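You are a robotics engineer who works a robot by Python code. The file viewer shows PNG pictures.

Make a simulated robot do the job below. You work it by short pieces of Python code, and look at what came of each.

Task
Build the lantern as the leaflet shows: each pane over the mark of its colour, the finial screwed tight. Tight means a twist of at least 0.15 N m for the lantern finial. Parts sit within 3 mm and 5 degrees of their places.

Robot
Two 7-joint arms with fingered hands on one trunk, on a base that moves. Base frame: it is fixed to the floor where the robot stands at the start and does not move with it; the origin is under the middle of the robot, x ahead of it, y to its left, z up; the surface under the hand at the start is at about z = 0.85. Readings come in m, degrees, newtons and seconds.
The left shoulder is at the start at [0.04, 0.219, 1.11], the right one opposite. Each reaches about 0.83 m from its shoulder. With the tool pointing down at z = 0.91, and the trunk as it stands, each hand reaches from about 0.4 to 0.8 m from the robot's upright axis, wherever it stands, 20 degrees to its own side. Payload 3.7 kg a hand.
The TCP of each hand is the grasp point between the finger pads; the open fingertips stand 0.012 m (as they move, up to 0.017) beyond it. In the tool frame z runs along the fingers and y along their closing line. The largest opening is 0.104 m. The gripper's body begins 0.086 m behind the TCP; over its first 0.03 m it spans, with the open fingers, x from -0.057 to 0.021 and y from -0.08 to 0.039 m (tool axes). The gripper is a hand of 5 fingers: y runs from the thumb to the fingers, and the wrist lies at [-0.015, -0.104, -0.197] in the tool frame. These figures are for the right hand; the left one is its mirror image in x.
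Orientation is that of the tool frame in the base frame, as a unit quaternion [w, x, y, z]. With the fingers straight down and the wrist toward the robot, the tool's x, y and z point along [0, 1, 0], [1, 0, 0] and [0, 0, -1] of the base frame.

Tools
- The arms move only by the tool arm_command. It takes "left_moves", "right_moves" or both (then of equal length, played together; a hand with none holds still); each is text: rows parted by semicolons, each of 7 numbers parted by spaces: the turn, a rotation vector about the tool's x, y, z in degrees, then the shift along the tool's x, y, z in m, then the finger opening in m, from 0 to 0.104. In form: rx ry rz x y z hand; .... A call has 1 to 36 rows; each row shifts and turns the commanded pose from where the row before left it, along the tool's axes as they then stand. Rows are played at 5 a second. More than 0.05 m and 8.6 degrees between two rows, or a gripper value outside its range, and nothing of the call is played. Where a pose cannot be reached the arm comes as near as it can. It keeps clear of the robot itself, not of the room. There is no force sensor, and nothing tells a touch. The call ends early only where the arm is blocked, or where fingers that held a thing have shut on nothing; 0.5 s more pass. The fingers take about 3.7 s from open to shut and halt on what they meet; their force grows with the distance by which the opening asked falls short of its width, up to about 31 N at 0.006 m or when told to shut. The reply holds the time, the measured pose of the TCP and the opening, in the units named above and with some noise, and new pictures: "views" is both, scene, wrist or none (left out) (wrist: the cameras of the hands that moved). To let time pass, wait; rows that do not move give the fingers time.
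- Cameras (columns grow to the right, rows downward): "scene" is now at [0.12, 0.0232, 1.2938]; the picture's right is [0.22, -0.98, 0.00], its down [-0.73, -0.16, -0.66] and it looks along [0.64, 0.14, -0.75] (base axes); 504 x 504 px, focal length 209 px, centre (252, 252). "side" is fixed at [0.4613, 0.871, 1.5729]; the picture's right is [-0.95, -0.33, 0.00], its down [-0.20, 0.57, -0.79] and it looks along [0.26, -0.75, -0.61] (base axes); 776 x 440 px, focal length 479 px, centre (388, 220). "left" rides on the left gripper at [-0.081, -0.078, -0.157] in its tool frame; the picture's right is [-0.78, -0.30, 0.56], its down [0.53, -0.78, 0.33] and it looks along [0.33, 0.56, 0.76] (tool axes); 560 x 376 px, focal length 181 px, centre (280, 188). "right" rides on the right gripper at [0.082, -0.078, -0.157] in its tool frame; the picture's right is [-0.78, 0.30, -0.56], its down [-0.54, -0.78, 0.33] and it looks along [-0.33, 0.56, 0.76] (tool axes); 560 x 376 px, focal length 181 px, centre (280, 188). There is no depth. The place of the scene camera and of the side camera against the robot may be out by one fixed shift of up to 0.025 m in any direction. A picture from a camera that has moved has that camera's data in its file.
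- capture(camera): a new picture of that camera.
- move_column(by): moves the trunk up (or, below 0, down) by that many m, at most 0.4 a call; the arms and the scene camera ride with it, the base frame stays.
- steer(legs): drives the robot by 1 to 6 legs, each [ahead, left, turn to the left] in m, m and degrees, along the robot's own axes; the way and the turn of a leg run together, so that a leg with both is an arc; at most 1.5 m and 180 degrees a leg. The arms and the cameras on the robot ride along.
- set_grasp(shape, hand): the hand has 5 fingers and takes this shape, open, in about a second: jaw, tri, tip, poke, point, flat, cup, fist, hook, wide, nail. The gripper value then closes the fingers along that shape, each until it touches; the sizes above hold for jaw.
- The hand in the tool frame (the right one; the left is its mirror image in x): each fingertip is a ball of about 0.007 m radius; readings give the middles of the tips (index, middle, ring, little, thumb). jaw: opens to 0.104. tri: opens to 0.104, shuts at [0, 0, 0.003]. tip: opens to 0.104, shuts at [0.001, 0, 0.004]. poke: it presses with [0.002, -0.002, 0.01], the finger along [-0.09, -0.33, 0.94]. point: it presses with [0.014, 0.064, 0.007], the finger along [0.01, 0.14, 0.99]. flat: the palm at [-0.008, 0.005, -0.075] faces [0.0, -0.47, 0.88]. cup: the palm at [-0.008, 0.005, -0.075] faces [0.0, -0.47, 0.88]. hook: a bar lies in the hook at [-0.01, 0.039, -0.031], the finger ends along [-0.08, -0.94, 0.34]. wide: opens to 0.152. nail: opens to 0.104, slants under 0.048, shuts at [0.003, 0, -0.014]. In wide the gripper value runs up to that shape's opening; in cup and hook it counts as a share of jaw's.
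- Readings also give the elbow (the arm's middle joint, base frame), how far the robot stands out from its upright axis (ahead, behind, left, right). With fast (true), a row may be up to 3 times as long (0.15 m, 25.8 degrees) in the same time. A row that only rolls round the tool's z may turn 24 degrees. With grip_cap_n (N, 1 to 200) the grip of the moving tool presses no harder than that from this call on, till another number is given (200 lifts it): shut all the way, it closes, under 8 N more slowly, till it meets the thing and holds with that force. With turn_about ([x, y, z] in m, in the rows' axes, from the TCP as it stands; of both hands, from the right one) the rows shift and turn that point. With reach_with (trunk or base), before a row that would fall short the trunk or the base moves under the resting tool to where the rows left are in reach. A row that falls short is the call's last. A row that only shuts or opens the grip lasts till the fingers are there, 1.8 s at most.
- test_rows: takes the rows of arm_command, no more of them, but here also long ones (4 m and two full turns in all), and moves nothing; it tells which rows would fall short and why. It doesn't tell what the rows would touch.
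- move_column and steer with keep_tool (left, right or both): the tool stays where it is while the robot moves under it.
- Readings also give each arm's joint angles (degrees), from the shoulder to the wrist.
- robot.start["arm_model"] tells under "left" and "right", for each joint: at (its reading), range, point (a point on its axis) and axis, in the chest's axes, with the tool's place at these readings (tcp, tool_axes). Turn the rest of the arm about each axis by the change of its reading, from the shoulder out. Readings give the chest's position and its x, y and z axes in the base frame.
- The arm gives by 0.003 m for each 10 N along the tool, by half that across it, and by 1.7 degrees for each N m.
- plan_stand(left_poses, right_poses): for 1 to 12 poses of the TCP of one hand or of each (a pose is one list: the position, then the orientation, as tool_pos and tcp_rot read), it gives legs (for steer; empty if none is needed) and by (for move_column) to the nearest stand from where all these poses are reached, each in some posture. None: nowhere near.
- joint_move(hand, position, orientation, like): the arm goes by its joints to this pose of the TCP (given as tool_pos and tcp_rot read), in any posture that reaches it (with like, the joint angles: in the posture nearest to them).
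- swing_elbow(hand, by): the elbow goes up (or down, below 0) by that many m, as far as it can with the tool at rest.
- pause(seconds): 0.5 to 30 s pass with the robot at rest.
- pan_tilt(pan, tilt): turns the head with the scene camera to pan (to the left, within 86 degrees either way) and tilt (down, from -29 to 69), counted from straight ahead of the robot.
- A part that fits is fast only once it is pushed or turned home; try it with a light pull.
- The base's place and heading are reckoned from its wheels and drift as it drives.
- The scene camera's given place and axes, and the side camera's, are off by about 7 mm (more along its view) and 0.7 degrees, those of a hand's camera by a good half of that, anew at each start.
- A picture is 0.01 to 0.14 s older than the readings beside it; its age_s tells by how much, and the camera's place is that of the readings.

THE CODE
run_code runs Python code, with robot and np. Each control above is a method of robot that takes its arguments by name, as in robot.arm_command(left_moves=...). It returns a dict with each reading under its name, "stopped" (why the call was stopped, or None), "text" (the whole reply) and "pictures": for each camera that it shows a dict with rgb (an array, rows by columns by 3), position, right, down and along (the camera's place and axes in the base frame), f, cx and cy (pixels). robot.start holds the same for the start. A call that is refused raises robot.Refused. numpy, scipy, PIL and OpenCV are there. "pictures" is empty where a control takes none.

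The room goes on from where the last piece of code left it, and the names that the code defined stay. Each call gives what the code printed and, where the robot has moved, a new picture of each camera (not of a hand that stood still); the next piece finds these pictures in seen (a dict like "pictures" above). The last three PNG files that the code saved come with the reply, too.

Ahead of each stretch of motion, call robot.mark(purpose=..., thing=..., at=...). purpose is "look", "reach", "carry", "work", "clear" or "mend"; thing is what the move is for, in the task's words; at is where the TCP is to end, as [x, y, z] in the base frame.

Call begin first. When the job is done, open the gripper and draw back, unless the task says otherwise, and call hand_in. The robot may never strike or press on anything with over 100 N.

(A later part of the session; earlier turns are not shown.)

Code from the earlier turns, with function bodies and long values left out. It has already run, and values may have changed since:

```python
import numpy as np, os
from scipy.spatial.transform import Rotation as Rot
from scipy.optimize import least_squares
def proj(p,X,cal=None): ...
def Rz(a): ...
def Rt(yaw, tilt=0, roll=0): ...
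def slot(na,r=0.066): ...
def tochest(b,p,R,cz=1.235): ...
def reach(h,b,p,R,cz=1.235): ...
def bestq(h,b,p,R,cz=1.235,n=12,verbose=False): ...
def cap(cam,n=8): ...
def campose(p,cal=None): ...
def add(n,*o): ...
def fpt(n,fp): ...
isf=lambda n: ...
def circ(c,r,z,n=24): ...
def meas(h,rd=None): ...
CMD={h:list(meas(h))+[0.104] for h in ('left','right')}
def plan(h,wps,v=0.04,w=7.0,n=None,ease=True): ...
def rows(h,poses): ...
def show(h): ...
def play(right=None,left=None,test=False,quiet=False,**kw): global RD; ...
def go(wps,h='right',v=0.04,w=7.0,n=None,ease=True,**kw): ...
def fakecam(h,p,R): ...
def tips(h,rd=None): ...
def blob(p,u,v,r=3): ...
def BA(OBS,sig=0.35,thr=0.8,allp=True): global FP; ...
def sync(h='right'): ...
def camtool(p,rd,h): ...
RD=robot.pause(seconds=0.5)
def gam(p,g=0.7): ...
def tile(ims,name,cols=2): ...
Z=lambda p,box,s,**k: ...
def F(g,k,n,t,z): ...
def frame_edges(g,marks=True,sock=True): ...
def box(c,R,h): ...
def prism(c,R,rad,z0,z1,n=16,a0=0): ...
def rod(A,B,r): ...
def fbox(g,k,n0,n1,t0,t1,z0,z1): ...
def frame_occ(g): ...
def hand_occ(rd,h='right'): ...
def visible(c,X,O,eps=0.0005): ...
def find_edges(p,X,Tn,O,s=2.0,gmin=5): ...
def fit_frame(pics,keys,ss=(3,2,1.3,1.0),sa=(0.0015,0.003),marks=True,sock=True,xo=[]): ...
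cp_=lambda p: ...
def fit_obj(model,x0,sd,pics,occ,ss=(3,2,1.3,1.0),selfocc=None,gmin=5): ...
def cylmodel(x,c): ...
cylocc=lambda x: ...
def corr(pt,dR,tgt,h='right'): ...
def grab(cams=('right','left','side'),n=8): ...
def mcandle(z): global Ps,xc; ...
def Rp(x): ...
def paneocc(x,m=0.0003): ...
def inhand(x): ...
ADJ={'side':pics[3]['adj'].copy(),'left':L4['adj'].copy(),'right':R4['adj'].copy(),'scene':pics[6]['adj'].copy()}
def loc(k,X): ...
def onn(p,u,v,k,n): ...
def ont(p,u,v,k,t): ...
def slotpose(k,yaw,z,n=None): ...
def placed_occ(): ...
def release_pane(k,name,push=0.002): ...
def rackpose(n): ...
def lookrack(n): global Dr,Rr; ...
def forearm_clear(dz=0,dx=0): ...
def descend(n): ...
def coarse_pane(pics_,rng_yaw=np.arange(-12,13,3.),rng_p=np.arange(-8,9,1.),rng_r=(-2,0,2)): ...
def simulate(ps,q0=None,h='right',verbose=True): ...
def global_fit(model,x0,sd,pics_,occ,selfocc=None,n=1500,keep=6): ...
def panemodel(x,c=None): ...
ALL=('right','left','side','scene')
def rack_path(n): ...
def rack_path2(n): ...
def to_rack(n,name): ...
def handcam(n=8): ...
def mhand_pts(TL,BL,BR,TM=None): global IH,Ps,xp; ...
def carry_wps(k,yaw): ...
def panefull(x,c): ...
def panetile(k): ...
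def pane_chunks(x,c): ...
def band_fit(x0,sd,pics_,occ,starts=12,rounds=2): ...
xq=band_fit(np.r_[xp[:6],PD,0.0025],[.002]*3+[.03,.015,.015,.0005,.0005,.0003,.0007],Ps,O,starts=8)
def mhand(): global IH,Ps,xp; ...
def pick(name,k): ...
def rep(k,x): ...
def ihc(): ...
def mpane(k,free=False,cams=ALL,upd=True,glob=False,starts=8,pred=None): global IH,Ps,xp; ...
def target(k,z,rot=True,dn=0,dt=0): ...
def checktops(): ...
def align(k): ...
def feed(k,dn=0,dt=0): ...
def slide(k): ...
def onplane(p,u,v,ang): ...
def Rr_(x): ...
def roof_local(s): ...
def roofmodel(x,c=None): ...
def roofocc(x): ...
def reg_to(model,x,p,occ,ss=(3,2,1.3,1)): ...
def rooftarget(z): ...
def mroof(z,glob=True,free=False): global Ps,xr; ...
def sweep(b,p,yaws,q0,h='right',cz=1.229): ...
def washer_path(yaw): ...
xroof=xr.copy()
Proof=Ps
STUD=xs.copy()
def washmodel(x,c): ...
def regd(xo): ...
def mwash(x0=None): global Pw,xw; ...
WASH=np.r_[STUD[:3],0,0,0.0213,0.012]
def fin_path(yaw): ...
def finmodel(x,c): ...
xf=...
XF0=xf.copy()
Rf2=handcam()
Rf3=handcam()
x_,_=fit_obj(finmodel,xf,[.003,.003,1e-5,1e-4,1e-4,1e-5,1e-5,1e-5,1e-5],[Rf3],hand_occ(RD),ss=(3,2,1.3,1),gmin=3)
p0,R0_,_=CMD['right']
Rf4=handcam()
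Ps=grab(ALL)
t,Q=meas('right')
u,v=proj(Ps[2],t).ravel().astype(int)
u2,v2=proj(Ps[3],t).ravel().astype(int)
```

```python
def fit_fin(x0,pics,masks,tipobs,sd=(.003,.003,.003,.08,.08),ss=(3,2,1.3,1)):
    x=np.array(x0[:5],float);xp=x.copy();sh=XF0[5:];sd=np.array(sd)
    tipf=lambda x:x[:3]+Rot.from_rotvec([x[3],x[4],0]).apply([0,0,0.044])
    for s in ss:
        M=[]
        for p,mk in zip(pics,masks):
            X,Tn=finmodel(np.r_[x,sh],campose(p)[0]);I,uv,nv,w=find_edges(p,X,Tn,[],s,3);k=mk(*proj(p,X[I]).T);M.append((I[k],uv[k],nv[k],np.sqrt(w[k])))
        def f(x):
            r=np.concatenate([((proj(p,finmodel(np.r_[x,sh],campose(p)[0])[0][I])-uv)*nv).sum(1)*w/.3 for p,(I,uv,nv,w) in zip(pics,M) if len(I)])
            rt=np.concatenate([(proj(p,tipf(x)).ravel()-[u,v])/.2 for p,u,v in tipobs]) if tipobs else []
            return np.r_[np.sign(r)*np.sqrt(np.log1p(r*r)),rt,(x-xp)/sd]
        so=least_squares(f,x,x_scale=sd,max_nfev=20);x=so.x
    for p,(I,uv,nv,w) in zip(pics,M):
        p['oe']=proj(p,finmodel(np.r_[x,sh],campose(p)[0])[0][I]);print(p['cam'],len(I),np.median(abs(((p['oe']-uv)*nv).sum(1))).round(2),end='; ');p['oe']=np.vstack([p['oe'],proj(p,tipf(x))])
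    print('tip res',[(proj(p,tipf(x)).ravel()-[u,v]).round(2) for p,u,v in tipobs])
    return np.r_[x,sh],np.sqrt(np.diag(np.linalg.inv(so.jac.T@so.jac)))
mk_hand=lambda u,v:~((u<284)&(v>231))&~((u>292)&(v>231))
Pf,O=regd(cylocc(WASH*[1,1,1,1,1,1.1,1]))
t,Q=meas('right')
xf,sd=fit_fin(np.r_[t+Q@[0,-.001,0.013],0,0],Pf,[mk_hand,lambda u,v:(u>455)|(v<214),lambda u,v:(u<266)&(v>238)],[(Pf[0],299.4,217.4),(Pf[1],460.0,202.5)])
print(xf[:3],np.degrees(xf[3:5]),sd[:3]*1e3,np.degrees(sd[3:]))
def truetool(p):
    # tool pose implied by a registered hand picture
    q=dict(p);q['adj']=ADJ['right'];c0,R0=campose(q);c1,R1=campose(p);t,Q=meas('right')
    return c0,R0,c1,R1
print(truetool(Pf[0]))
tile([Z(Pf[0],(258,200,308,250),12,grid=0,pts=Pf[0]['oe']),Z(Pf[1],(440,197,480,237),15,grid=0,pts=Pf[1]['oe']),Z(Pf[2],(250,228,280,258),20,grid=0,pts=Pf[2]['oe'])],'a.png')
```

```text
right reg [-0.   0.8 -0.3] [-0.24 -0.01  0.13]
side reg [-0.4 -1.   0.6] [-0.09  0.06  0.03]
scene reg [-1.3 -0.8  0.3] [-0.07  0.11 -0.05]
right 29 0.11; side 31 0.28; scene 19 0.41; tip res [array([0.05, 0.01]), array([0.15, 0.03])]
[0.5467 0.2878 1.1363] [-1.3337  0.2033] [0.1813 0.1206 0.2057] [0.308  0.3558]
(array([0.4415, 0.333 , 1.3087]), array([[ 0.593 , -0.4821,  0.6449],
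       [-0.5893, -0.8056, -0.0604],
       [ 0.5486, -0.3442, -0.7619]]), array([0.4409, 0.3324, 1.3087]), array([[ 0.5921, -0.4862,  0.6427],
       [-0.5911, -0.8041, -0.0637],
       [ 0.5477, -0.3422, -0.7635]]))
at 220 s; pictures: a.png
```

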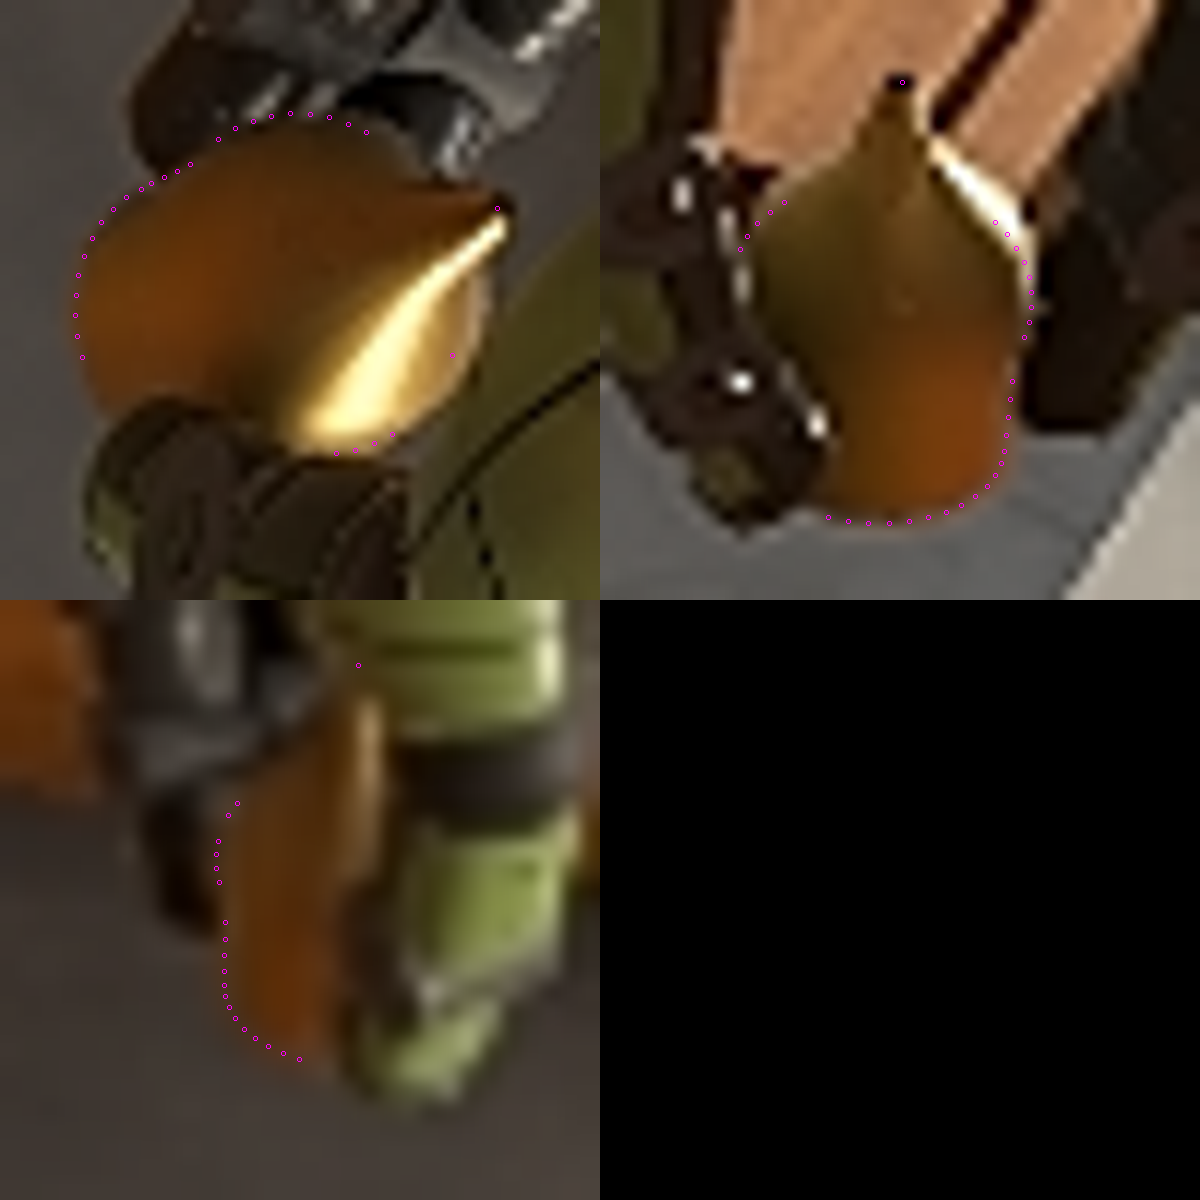

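```python
def truetool(p):
    q=dict(p);q['adj']=ADJ['right'];c0,R0=campose(q);c1,R1=campose(p);t,Q=meas('right');D=R1@R0.T
    return c1+D@(t-c0),D@Q
def inhand(xf,p):
    t,Q=truetool(p);return Q.T@(xf[:3]-t),Q.T@Rot.from_rotvec([xf[3],xf[4],0]).apply([0,0,1])
bT,aT=inhand(xf,Pf[0]);print(bT,aT)
def upright(R,aT):
    a=R@aT;v=np.cross(a,[0,0,1]);return Rot.from_rotvec(v).as_matrix()@R
AX=np.array([0.5056,0.4557])
def finpose(yaw,zb,bT,aT):
    R=upright(Rt(yaw),aT);return np.r_[AX,zb]-R@bT,R
tt,QQ=truetool(Pf[0]);print('true-cmd',tt-CMD['right'][0],np.degrees(Rot.from_matrix(QQ@CMD['right'][1].T).as_rotvec()))
CMD['right'][0]=tt
wp=[([0.528,0.385,1.185],Rt(90),0,0.04),(*finpose(148,1.168,bT,aT),0,0.01),(*finpose(155,1.150,bT,aT),0,0,0.008)]
ps=plan('right',wp,v=0.03,w=7.5);play(ps,test=True);simulate(ps,verbose=False)
```

```text
[-0.0024  0.0004  0.0117] [ 0.0281  0.0121 -0.9995]
true-cmd [-0.0027 -0.0002 -0.0019] [ 0.4174  0.249  -0.3197]
21 every row is in reach
right fingertips at the last pose, as now bent (base frame): [[0.491, 0.451, 1.159], [0.497, 0.469, 1.158], [0.523, 0.476, 1.228], [0.53, 0.486, 1.232], [0.524, 0.445, 1.16]]
min elbow/forearm distance [0.1842 0.1842] end q [  98.   18.  -78.   62.  128. -100.  -74.] elbow [0.501 0.167 1.276]
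at 220 s; pictures: scene, side
```

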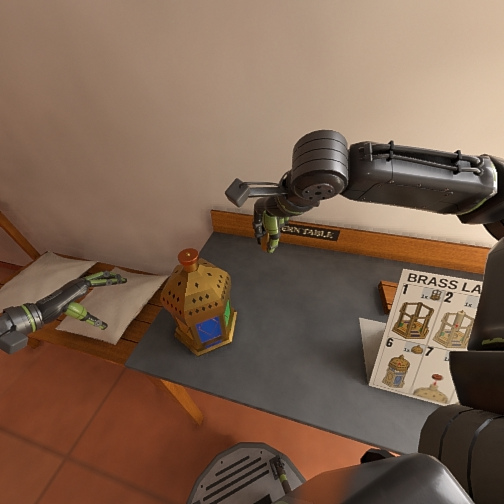

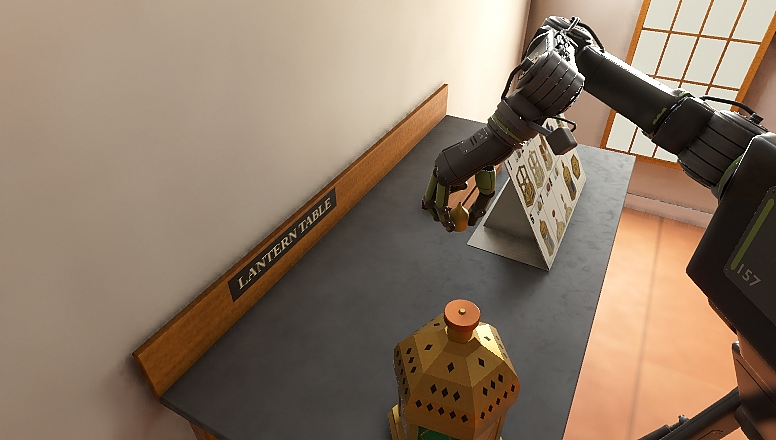

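```python
CMD['right'][1]=Rot.from_rotvec(np.radians([0.4,0.18,-0.15])).as_matrix()@CMD['right'][1]
go(wp,v=0.03,w=7.5)
Pf,O=regd(cylocc(WASH*[1,1,1,1,1,1.1,1]));print(RD['right_fingertips'])
tt,QQ=truetool(Pf[0]);a=QQ@aT;x0=np.r_[tt+QQ@bT,-a[1],a[0],XF0[5:]];print((x0[:2]-AX)*1e3,x0[2],np.degrees(x0[3:5]))
def showfin(x,pts=None):
    ims=[]
    for p,h_ in zip(Pf,(30,30,20)):
        u,v=proj(p,x[:3]+[0,0,0.008]).ravel().astype(int)
        ims.append(Z(p,(u-h_,v-h_,u+h_,v+h_),300/h_,grid=10,pts=p['oe'] if pts=='oe' else proj(p,np.vstack([finmodel(x,campose(p)[0])[0][::2],x[:3]+Rot.from_rotvec([x[3],x[4],0]).apply([0,0,0.044])]))))
    tile(ims,'a.png')
showfin(x0)
```

```text
right t 225.6 pos [0.5068 0.4538 1.1611] err mm [ 1.6  0.2 -0.7] rot err [-0.18 -0.26 -0.  ] w 0.0172 q [97.9, 19.1, -78.2, 63.5, 128.3, -100.0, -73.9] elbow [0.5001, 0.1613, 1.2773] chest z 1.229
right reg [-0.7 -0.   1. ] [-0.12 -0.02  0.21]
side reg [-0.3 -1.   0.6] [-0.09  0.05  0.03]
scene reg [-1.5 -0.6  0.8] [-0.08  0.11 -0.01]
[[0.0098, 0.0133, 0.0046], [-0.0081, 0.0152, 0.0038], [-0.0241, -0.0045, -0.0669], [-0.0374, -0.0059, -0.0709], [0.0014, -0.0198, 0.0039]]
[ 1.6033 -0.0731] 1.1480332497354024 [-0.2898 -0.2556]
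at 226 s; pictures: scene, right, side, a.png
```

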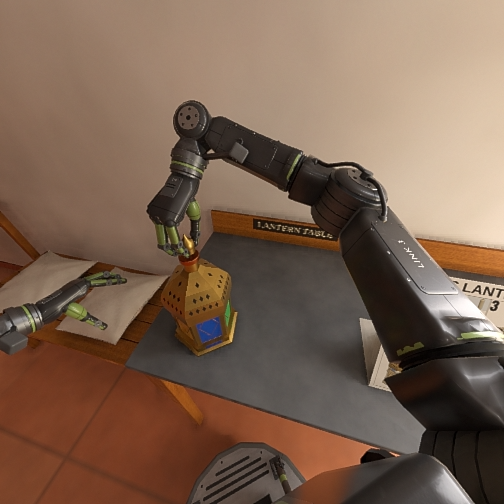

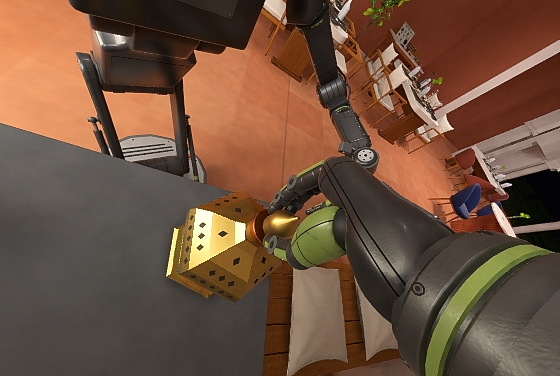

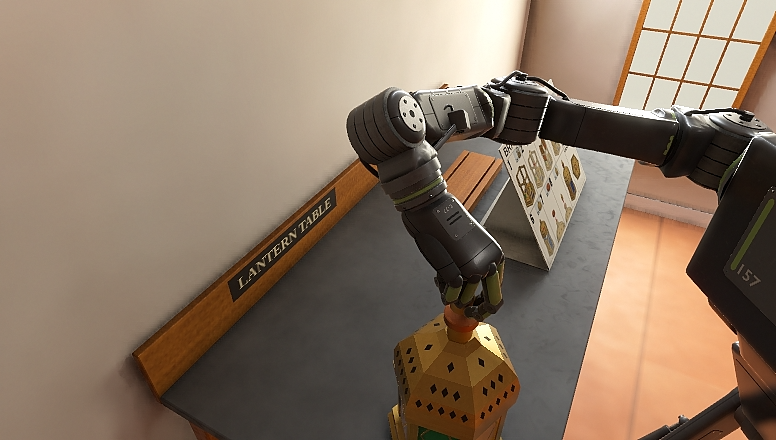

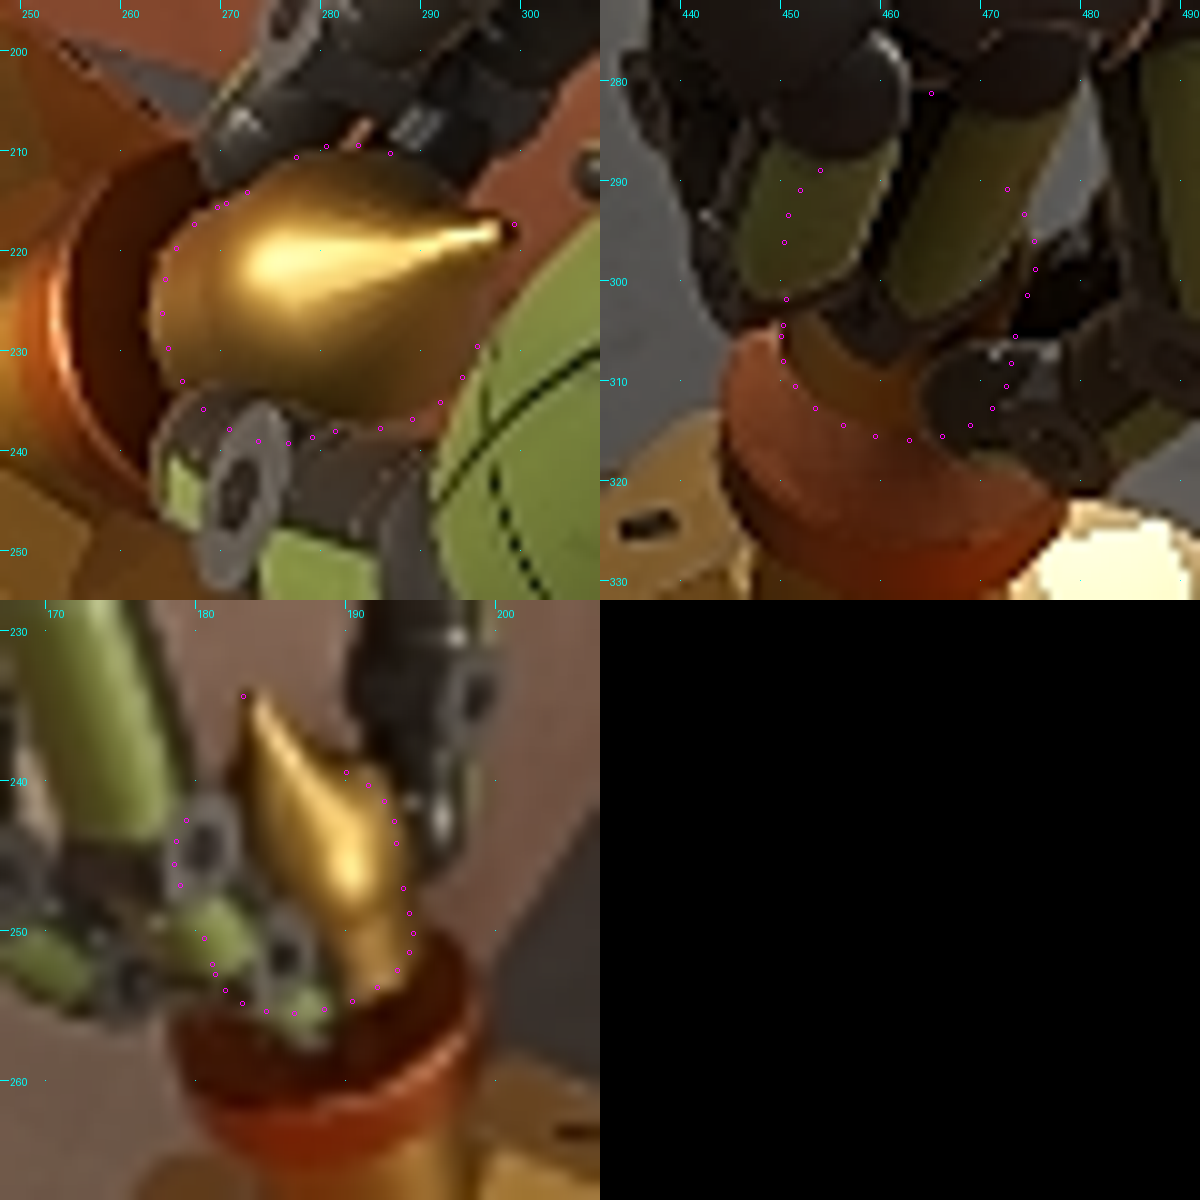

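```python
mk_side=lambda u,v:(u<462)&(v>303)
mk_scene=lambda u,v:(u>189.5)
xf,sd=fit_fin(x0,Pf,[mk_hand,mk_side,mk_scene],[(Pf[0],298.8,217.5)])
print((xf[:2]-AX)*1e3,xf[2],np.degrees(xf[3:5]),sd[:3]*1e3,np.degrees(sd[3:]));print(inhand(xf,Pf[0]))
xx,sd=fit_obj(cylmodel,WASH,[.002,.002,.002,1e-4,1e-4,.0001,.0001],[dict(p) for p in Pf],hand_occ(RD)+cylocc(np.r_[xf[:5],0.016,0.03]),ss=(2,1.3,1),selfocc=cylocc);print('washer',(xx[:2]-AX)*1e3,xx[2])
tile([Z(Pf[0],(258,200,308,250),12,grid=0,pts=Pf[0]['oe']),Z(Pf[1],(440,290,480,330),15,grid=0,pts=Pf[1]['oe']),Z(Pf[2],(172,230,202,260),20,grid=0,pts=Pf[2]['oe']),Z(Pf[0],(290,210,305,225),40,grid=5,pts=Pf[0]['oe'])],'a.png')
```

```text
right 30 0.1; side 13 0.09; scene 25 0.31; tip res [array([ 0.03, -0.06])]
[ 1.9731 -1.7693] 1.1477714884505272 [-1.8287 -0.7493] [0.1367 0.155  0.171 ] [0.4471 0.3354]
(array([-0.0011, -0.0007,  0.012 ]), array([ 0.0075,  0.0313, -0.9995]))
[('right', 33, 0.36), ('side', 70, 0.26), ('scene', 79, 0.11)]
washer [0.1334 0.0897] 1.1277586438699936
at 226 s; pictures: a.png
```

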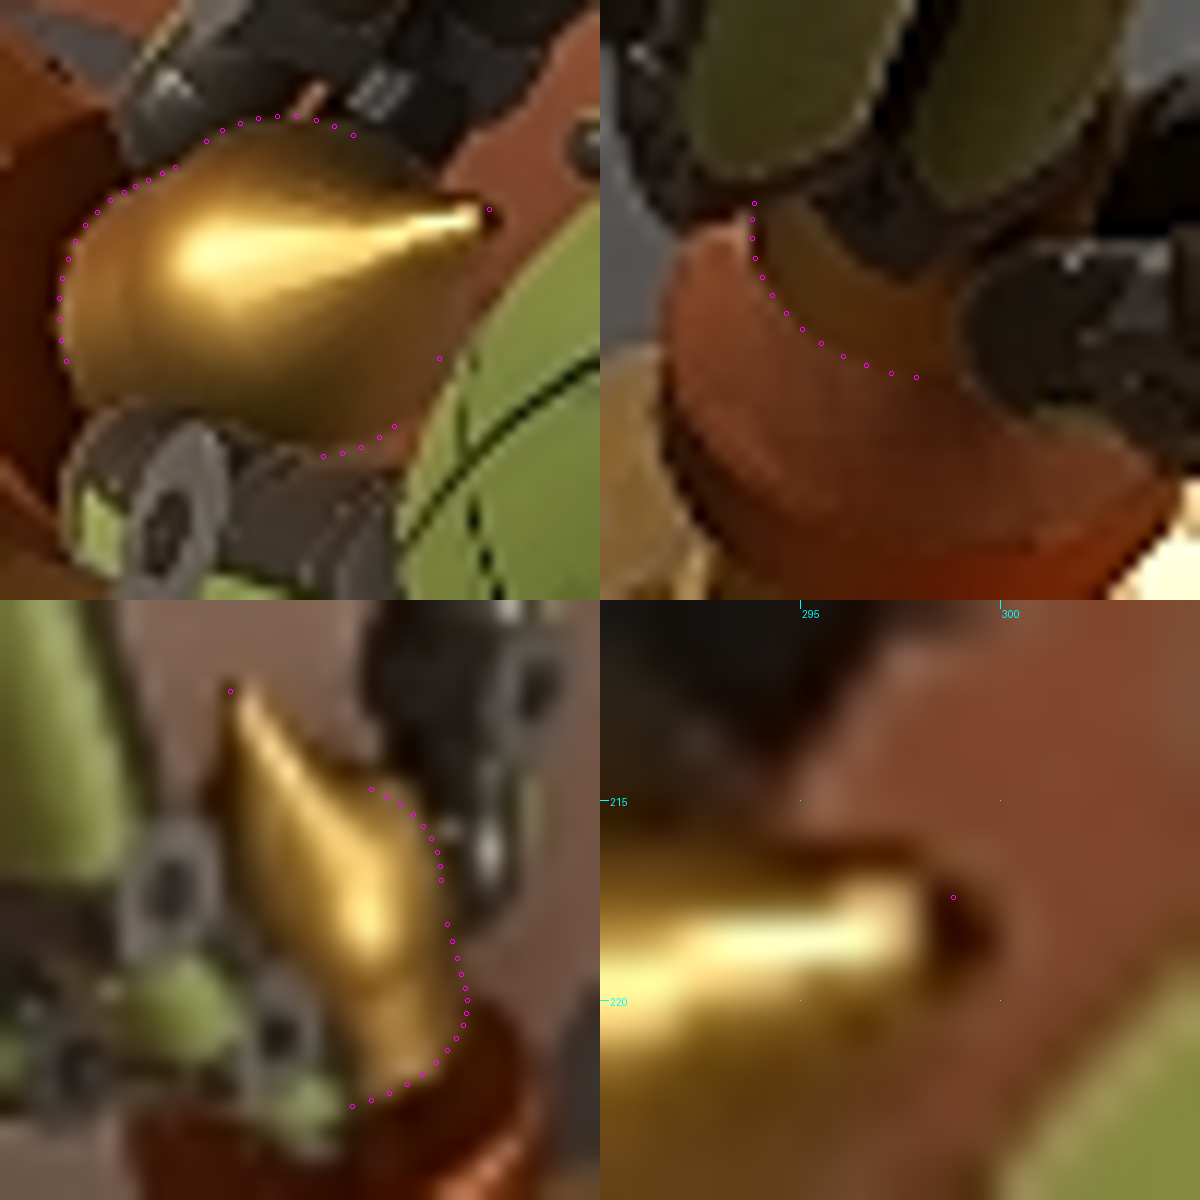

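```python
xf,sd=fit_fin(xf,Pf,[mk_hand,mk_side,mk_scene],[(Pf[0],298.7,218.1),(Pf[2],183.8,234.6)])
print((xf[:2]-AX)*1e3,xf[2],np.degrees(xf[3:5]),sd[:3]*1e3,np.degrees(sd[3:]));print(inhand(xf,Pf[0]))
x2,sd=fit_fin(xf,Pf,[mk_hand,mk_side,mk_scene],[]);print((x2[:2]-AX)*1e3,x2[2],np.degrees(x2[3:5]),sd[:3]*1e3,np.degrees(sd[3:]))
x2,sd=fit_fin(xf,Pf[:2],[mk_hand,mk_side],[(Pf[0],298.7,218.1)]);print((x2[:2]-AX)*1e3,x2[2],np.degrees(x2[3:5]),sd[:3]*1e3,np.degrees(sd[3:]))
print(STUD,STUD[2]+STUD[6])
```

```text
right 31 0.1; side 13 0.18; scene 24 0.35; tip res [array([-0.03, -0.15]), array([-0.06, -0.16])]
[ 1.7951 -1.6671] 1.147713203226242 [-1.4056  0.1071] [0.1413 0.1585 0.1599] [0.3841 0.3208]
(array([-0.0011, -0.0005,  0.0121]), array([ 0.0078,  0.0146, -0.9999]))
right 30 0.11; side 13 0.09; scene 23 0.2; tip res []
[ 2.184 -2.122] 1.1478509005529303 [-4.1122 -2.1124] [0.186  0.2531 0.1701] [1.3474 0.8613]
right 31 0.1; side 13 0.09; tip res [array([-0.03, -0.06])]
[ 1.9224 -1.8045] 1.147816649042892 [-1.4598  0.0877] [0.1417 0.1643 0.1872] [0.4535 0.3342]
[ 0.5055  0.4556  1.1274 -0.     -0.      0.0037  0.0155] 1.1429169200439993
at 226 s; pictures: none, as the robot has not moved
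```

```python
xf[:2]=AX+[0.00185,-0.00175]
def fintarget(z,dyaw=0):
    return corr(xf[:3],Rz(dyaw)@Rot.from_rotvec([xf[3],xf[4],0]).as_matrix().T,np.r_[AX,z])
go([(*fintarget(1.1455),0,0.001),(*fintarget(1.1438),0)],v=0.002,w=1)
def mfin(x0,tipobs=None,masks=None):
    global Pf,xf
    Pf,O=regd(cylocc(WASH*[1,1,1,1,1,1.1,1])+cylocc(np.r_[x0[:5],0.016,0.045]));print(RD['right_fingertips'])
    xf,sd=fit_fin(x0,Pf,masks or [mk_hand,mk_side,mk_scene],[(Pf[i],u,v) for i,u,v in tipobs or []])
    print('off',((xf[:2]-AX)*1e3).round(2),'z',xf[2].round(4),'tilt',np.degrees(xf[3:5]).round(2),'sd',(sd[:3]*1e3).round(2),np.degrees(sd[3:]).round(2));print(inhand(xf,Pf[0]))
    tile([Z(Pf[0],(258,200,308,250),12,grid=0,pts=Pf[0]['oe']),Z(Pf[1],(440,280,490,330),12,grid=10,pts=Pf[1]['oe']),Z(Pf[2],(172,232,202,262),20,grid=5,pts=Pf[2]['oe']),Z(Pf[0],(290,210,305,225),40,grid=5,pts=Pf[0]['oe'])],'a.png')
mfin(np.r_[AX,1.1438,0,0],[(0,298.7,218.1)])
```

```text
right t 227.0 pos [0.5043 0.4544 1.1566] err mm [ 1.  -0.6 -1.2] rot err [-0.37  0.08 -0.17] w 0.0172 q [97.3, 20.0, -77.7, 65.0, 128.2, -98.8, -74.0] elbow [0.4999, 0.1606, 1.2714] chest z 1.229
right reg [ 0.6 -0.1 -1. ] [-0.14 -0.13  0.11]
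side reg [-0.4 -0.9  0.5] [-0.09  0.05  0.02]
scene reg [-1.4 -0.7  0.6] [-0.09  0.11 -0.01]
[[0.0098, 0.0133, 0.0046], [-0.0081, 0.0152, 0.0038], [-0.0241, -0.0045, -0.0669], [-0.0374, -0.0059, -0.0709], [0.0014, -0.0198, 0.0039]]
right 31 0.1; side 13 0.18; scene 24 0.2; tip res [array([-0.02, -0.06])]
off [ 0.15 -1.25] z 1.1457 tilt [-0.01  0.46] sd [0.14 0.14 0.17] [0.43 0.34]
(array([-0.0009, -0.0006,  0.0116]), array([ 0.0101,  0.0095, -0.9999]))
at 227 s; pictures: scene, side, a.png
```

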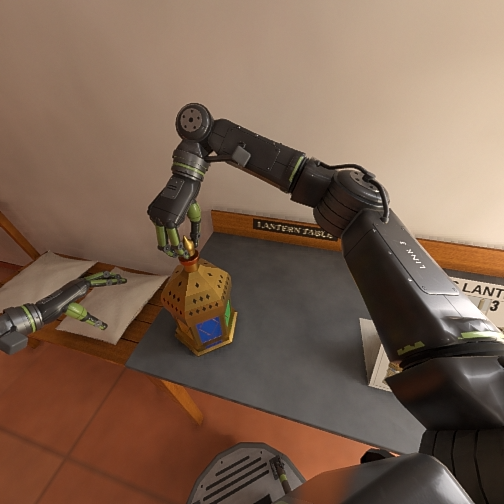

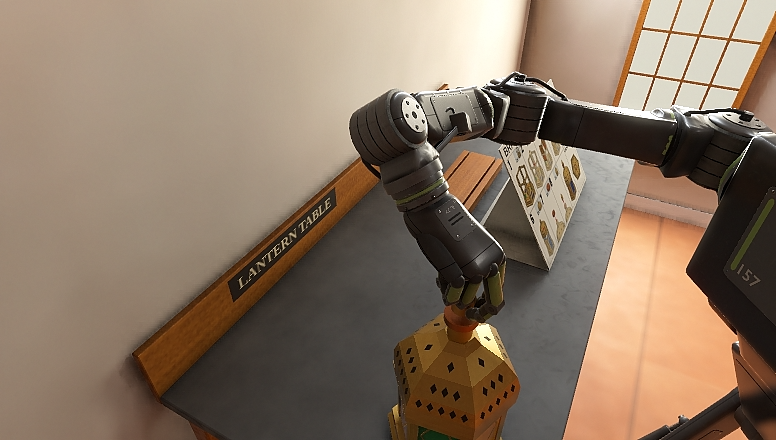

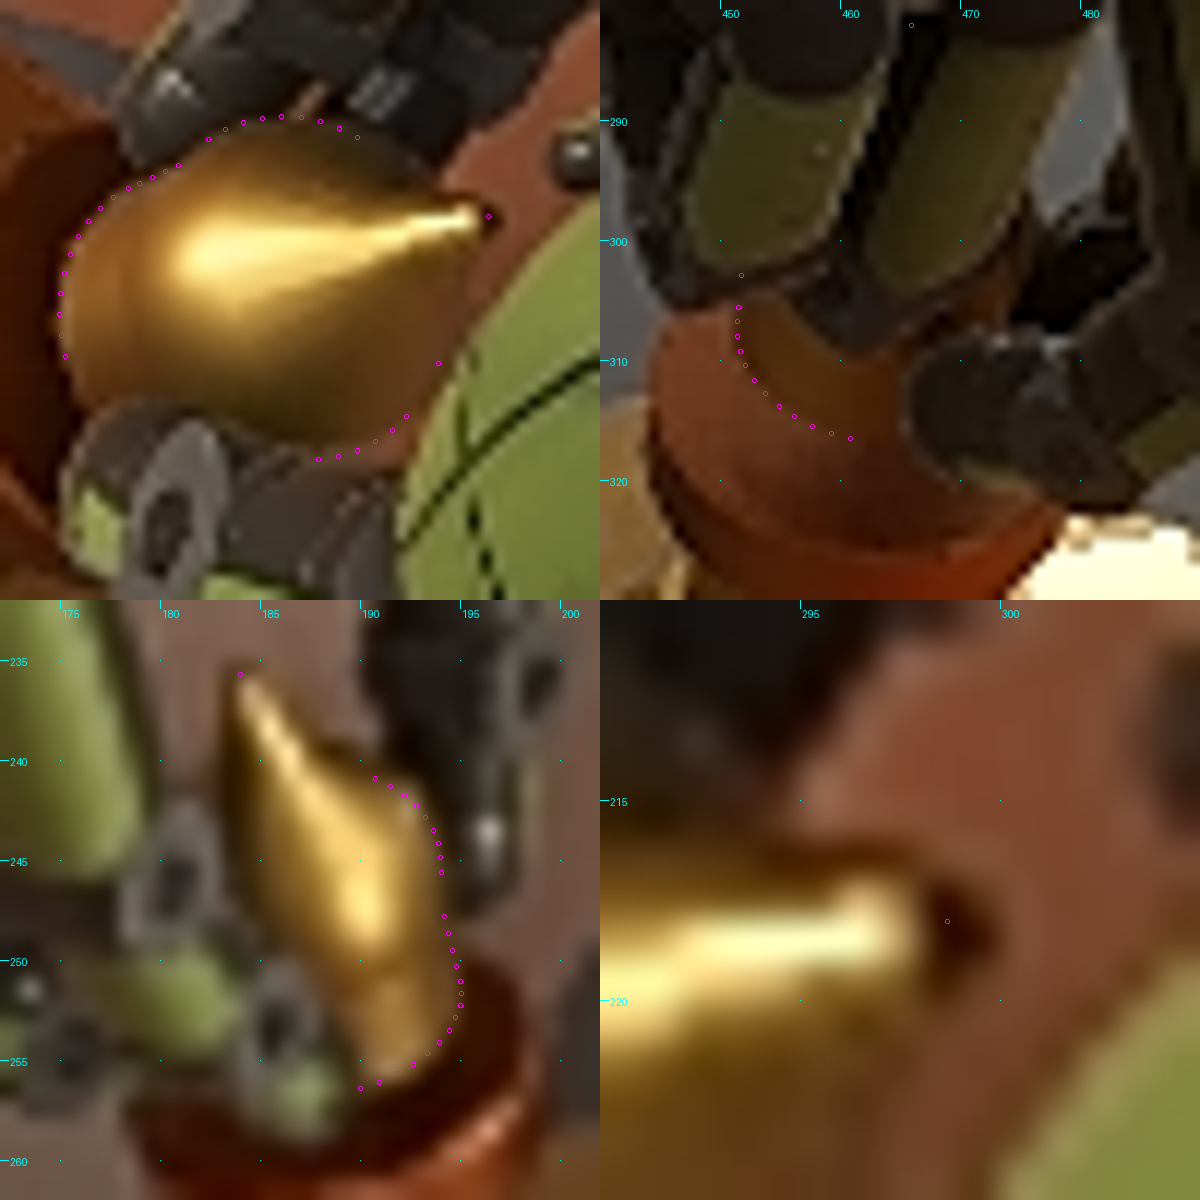

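```python
p0,R0_,_=CMD['right']
play([(p0+[-0.0001,0.0011,-0.0008],R0_,0),(p0+[-0.0001,0.0012,-0.0024],R0_,0)])
mfin(np.r_[AX,1.1433,0,0],[(0,298.7,218.2)])
```

```text
right t 227.8 pos [0.5047 0.4565 1.1543] err mm [ 1.5  0.3 -1.1] rot err [-0.37  0.08 -0.17] w 0.0169 q [97.0, 19.8, -77.8, 65.0, 128.0, -98.6, -74.1] elbow [0.5013, 0.1629, 1.2715] chest z 1.229
right reg [-0.7 -0.7 -0.7] [-0.07 -0.06  0.1 ]
side reg [ 0.  -0.7  0.4] [-0.08  0.05  0.01]
scene reg [-1.4 -0.7  0.2] [-0.11  0.09 -0.05]
[[0.0098, 0.0133, 0.0046], [-0.0081, 0.0152, 0.0038], [-0.0241, -0.0045, -0.0669], [-0.0374, -0.0059, -0.0709], [0.0014, -0.0198, 0.0039]]
right 31 0.11; side 14 0.1; scene 24 0.2; tip res [array([ 0.02, -0.07])]
off [-0.33 -0.18] z 1.1427 tilt [-0.41  0.48] sd [0.12 0.14 0.15] [0.43 0.32]
(array([-0.0008, -0.0008,  0.0117]), array([ 0.003 ,  0.0137, -0.9999]))
at 228 s; pictures: scene, side, a.png
```

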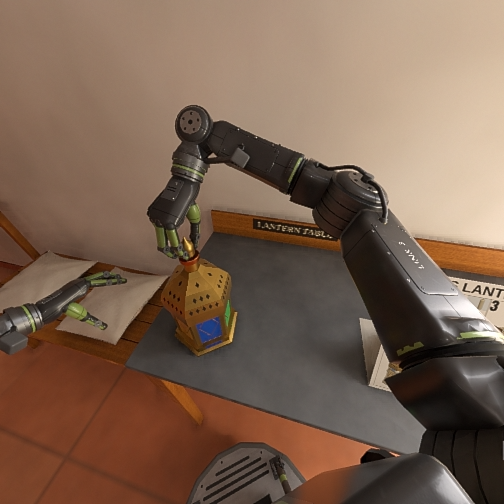

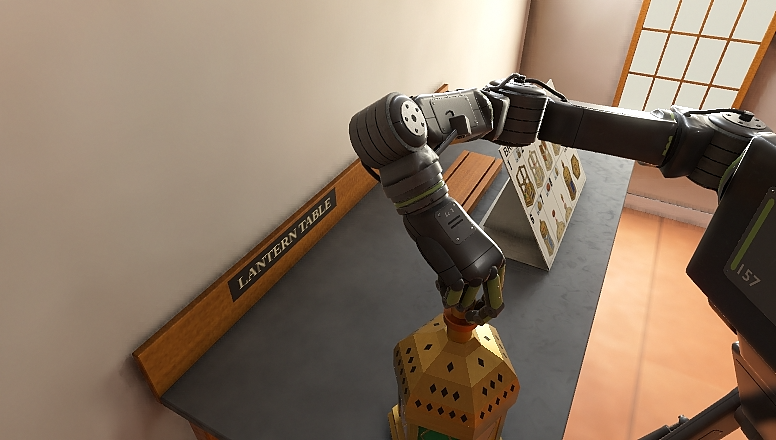

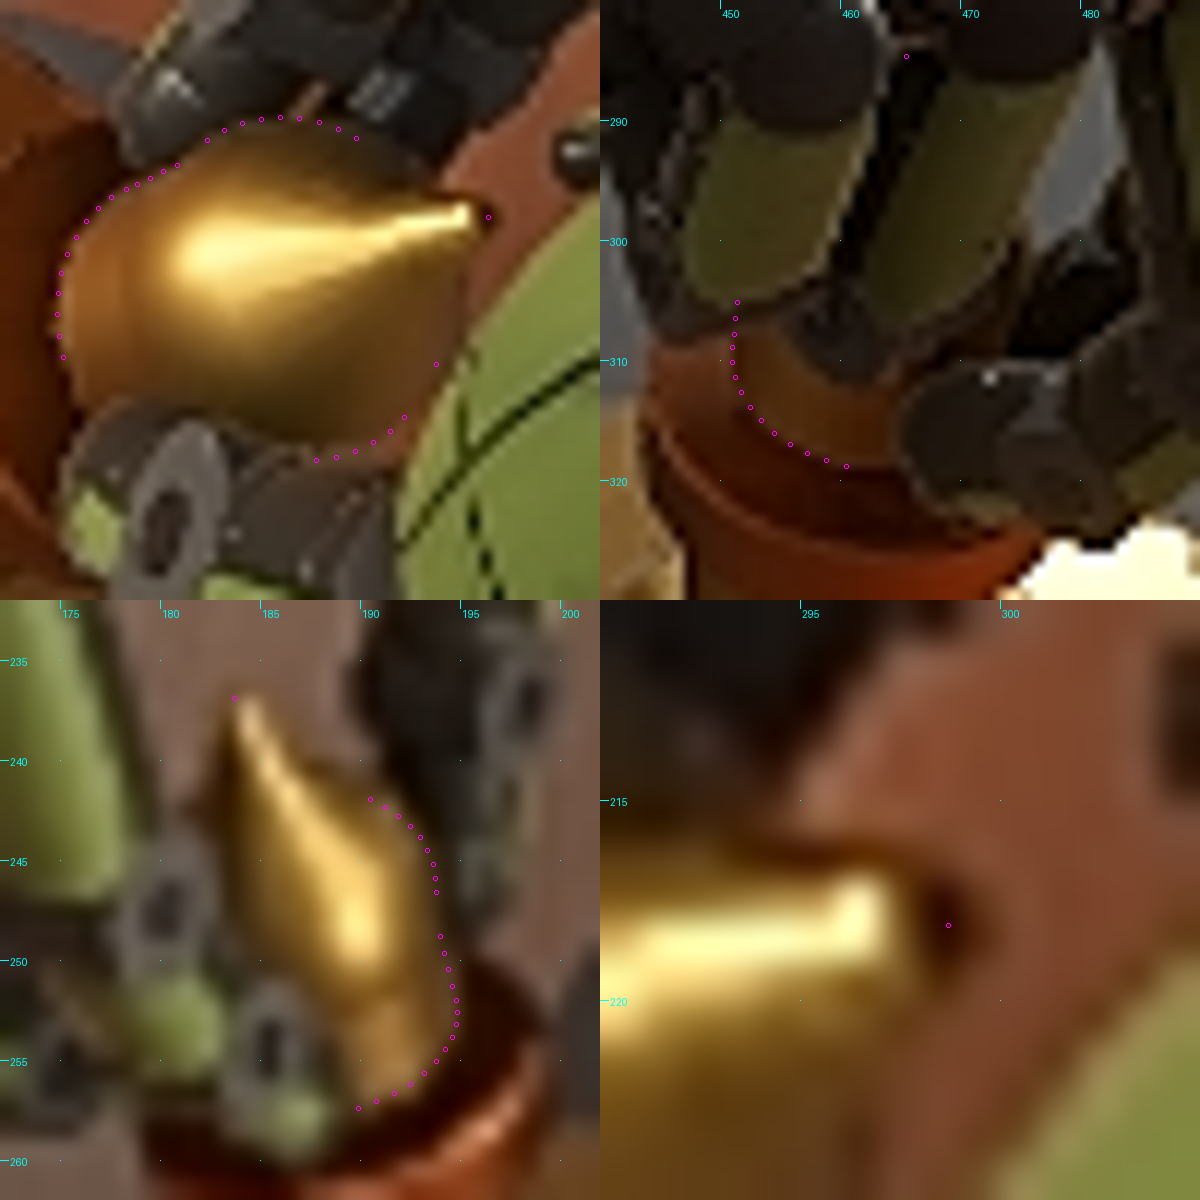

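```python
def mw(show=True):
    P=[dict(p) for p in Pf]
    xx,sd=fit_obj(cylmodel,WASH,[.002,.002,.002,.03,.03,.0001,.0001],P,hand_occ(RD)+cylocc(np.r_[xf[:5],0.016,0.03]),ss=(3,2,1.3,1),selfocc=cylocc);print('washer',((xx[:2]-AX)*1e3).round(2),xx[2].round(4),np.degrees(xx[3:5]).round(1))
    if show:
        ims=[]
        for p,h_ in zip(Pf,(36,30,18)):
            u,v=proj(p,WASH[:3]+[0,0,0.006]).ravel().astype(int);X=cylmodel(WASH,campose(p)[0])[0][:72:2]
            q=dict(p);q['rgb']=(255*(p['rgb']/255.)**0.6)
            ims.append(Z(q,(u-h_,v-h_,u+h_,v+h_),300/h_,grid=0,pts=proj(p,X[visible(campose(p)[0],X,cylocc(WASH))])))
        tile(ims,'b.png')
    return xx
mw()
```

```text
[('right', 34, 0.22), ('side', 40, 0.1), ('scene', 51, 0.18)]
washer [0.37 0.09] 1.1279 [ 0.6 -1.7]
Traceback (most recent call last):
  File "code118", line 12, in <module>
    mw()
    ~~^^
  File "code118", line 9, in mw
    ims.append(Z(q,(u-h_,v-h_,u+h_,v+h_),300/h_,grid=0,pts=proj(p,X[visible(campose(p)[0],X,cylocc(WASH))])))
               ~^^^^^^^^^^^^^^^^^^^^^^^^^^^^^^^^^^^^^^^^^^^^^^^^^^^^^^^^^^^^^^^^^^^^^^^^^^^^^^^^^^^^^^^^^^^^
  File "code21", line 10, in <lambda>
    Z=lambda p,box,s,**k: zoom(p,'/tmp/_t.bmp',box,s,**k)
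                          ~~~~^^^^^^^^^^^^^^^^^^^^^^^^^^^
  File "code3", line 6, in zoom
    im=Image.fromarray(p['rgb']).crop(box)
       ~~~~~~~~~~~~~~~^^^^^^^^^^
TypeError: Cannot handle this data type: (1, 1, 3), <f8
at 228 s; pictures: none, as the robot has not moved
```

```python
def mw(show=True):
    P=[dict(p) for p in Pf]
    xx,sd=fit_obj(cylmodel,WASH,[.002,.002,.002,.03,.03,.0001,.0001],P,hand_occ(RD)+cylocc(np.r_[xf[:5],0.016,0.03]),ss=(3,2,1.3,1),selfocc=cylocc);print('washer',((xx[:2]-AX)*1e3).round(2),xx[2].round(4),np.degrees(xx[3:5]).round(1))
    if show:
        ims=[]
        for p,h_ in zip(Pf+[Ps[2]],(36,30,18,30)):
            u,v=proj(p,WASH[:3]+[0,0,0.006]).ravel().astype(int);X=cylmodel(WASH,campose(p)[0])[0][:72:2]
            q=dict(p);q['rgb']=(255*(p['rgb']/255.)**0.6).astype(np.uint8)
            ims.append(Z(q,(u-h_,v-h_,u+h_,v+h_),300/h_,grid=0,pts=proj(p,X[visible(campose(p)[0],X,cylocc(WASH))])))
        tile(ims,'b.png')
    return xx
mw()
```

```text
[('right', 34, 0.22), ('side', 40, 0.1), ('scene', 51, 0.18)]
washer [0.37 0.09] 1.1279 [ 0.6 -1.7]
at 228 s; pictures: b.png
```

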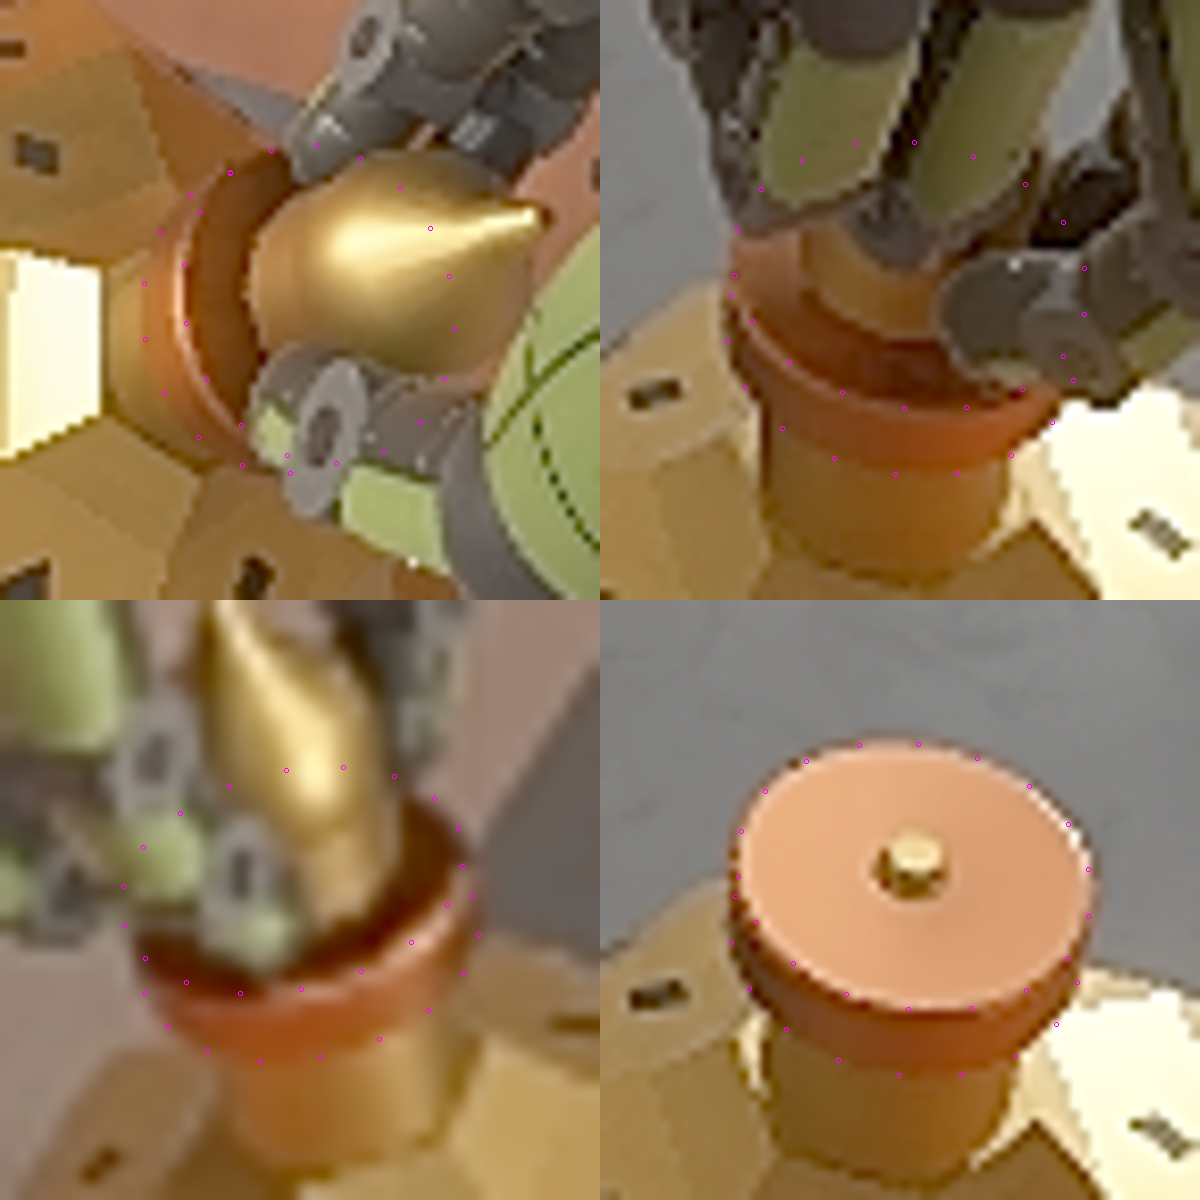

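```python
bT=np.array([-0.0009,-0.0007,0.0118])
def state(x0=None):
    global xq
    P=grab(('left','side','scene'))
    for p,q in zip(P,Proof[1:]): p['adj']=q['adj'].copy()
    xq,sd=fit_obj(roofmodel,xroof if x0 is None else x0,[.003,.003,.003,.05,.05,.05],P,hand_occ(RD)+cylocc(WASH*[1,1,1,1,1,1.1,1]),ss=(3,2,1.3,1),selfocc=roofocc)
    print('roof moved',((xq[:3]-xroof[:3])*1e3).round(1),np.degrees(xq[3:]-xroof[3:]).round(2));return P
state()
def turn(deg,dz=0,dxy=(0,0),op=None,w=6,pre=None):
    p0,R0,o=CMD['right'] if pre is None else pre;o=o if op is None else op
    n=max(2,int(np.ceil(abs(deg)/w))+1);wt=np.ones(n);wt[0]=wt[-1]=.5;s=np.cumsum(wt)/wt.sum();c=p0+R0@bT
    return [(c+np.r_[dxy,dz]*k-Rz(deg*k)@R0@bT,Rz(deg*k)@R0,o) for k in s]
robot.mark(purpose='work',thing='finial',at=[0.5055,0.4557,1.153])
p0,R0_,_=CMD['right'];s0=(p0+[0.0003,0.0001,-0.0012],R0_,0)
play([s0]+turn(-45,-0.0004,pre=s0))
P=state()
Pf,O=regd(cylocc(WASH*[1,1,1,1,1,1.1,1])+cylocc(np.r_[xf[:5],0.016,0.045]));print(RD['right_fingertips'])
tt,QQ=truetool(Pf[0]);print('nominal finial',((tt+QQ@bT)[:2]-AX)*1e3,(tt+QQ@bT)[2])
showfin(np.r_[AX,1.1425,0,0,XF0[5:]])
```

```text
[('left', 106, 0.39), ('side', 367, 0.11), ('scene', 346, 0.11)]
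roof moved [0.8 0.4 0.1] [ 0.12  0.36 -0.21]
right t 230.2 pos [0.5037 0.4579 1.1547] err mm [0.4 0.9 0.9] rot err [ 0.03 -0.03  0.02] w 0.0173 q [100.9, 35.0, -83.3, 90.7, 116.6, -68.5, -27.7] elbow [0.503, 0.0774, 1.2869] chest z 1.2293
[('left', 110, 0.42), ('side', 358, 0.11), ('scene', 345, 0.11)]
roof moved [0.8 0.5 0. ] [ 0.14  0.41 -0.22]
right reg [-0.8  1.7 -0.7] [ 0.01 -0.23 -0.03]
side reg [-0.1 -0.8  0.6] [-0.1   0.07  0.01]
scene reg [-1.4 -0.8 -0.1] [-0.11  0.1  -0.05]
[[0.0089, 0.0128, 0.0035], [-0.0078, 0.0165, 0.0038], [-0.0241, -0.0045, -0.0669], [-0.0374, -0.0059, -0.0709], [-0.0002, -0.019, 0.003]]
nominal finial [-0.822  -0.1487] 1.1419535720501934
at 230 s; pictures: scene, right, side, a.png
```

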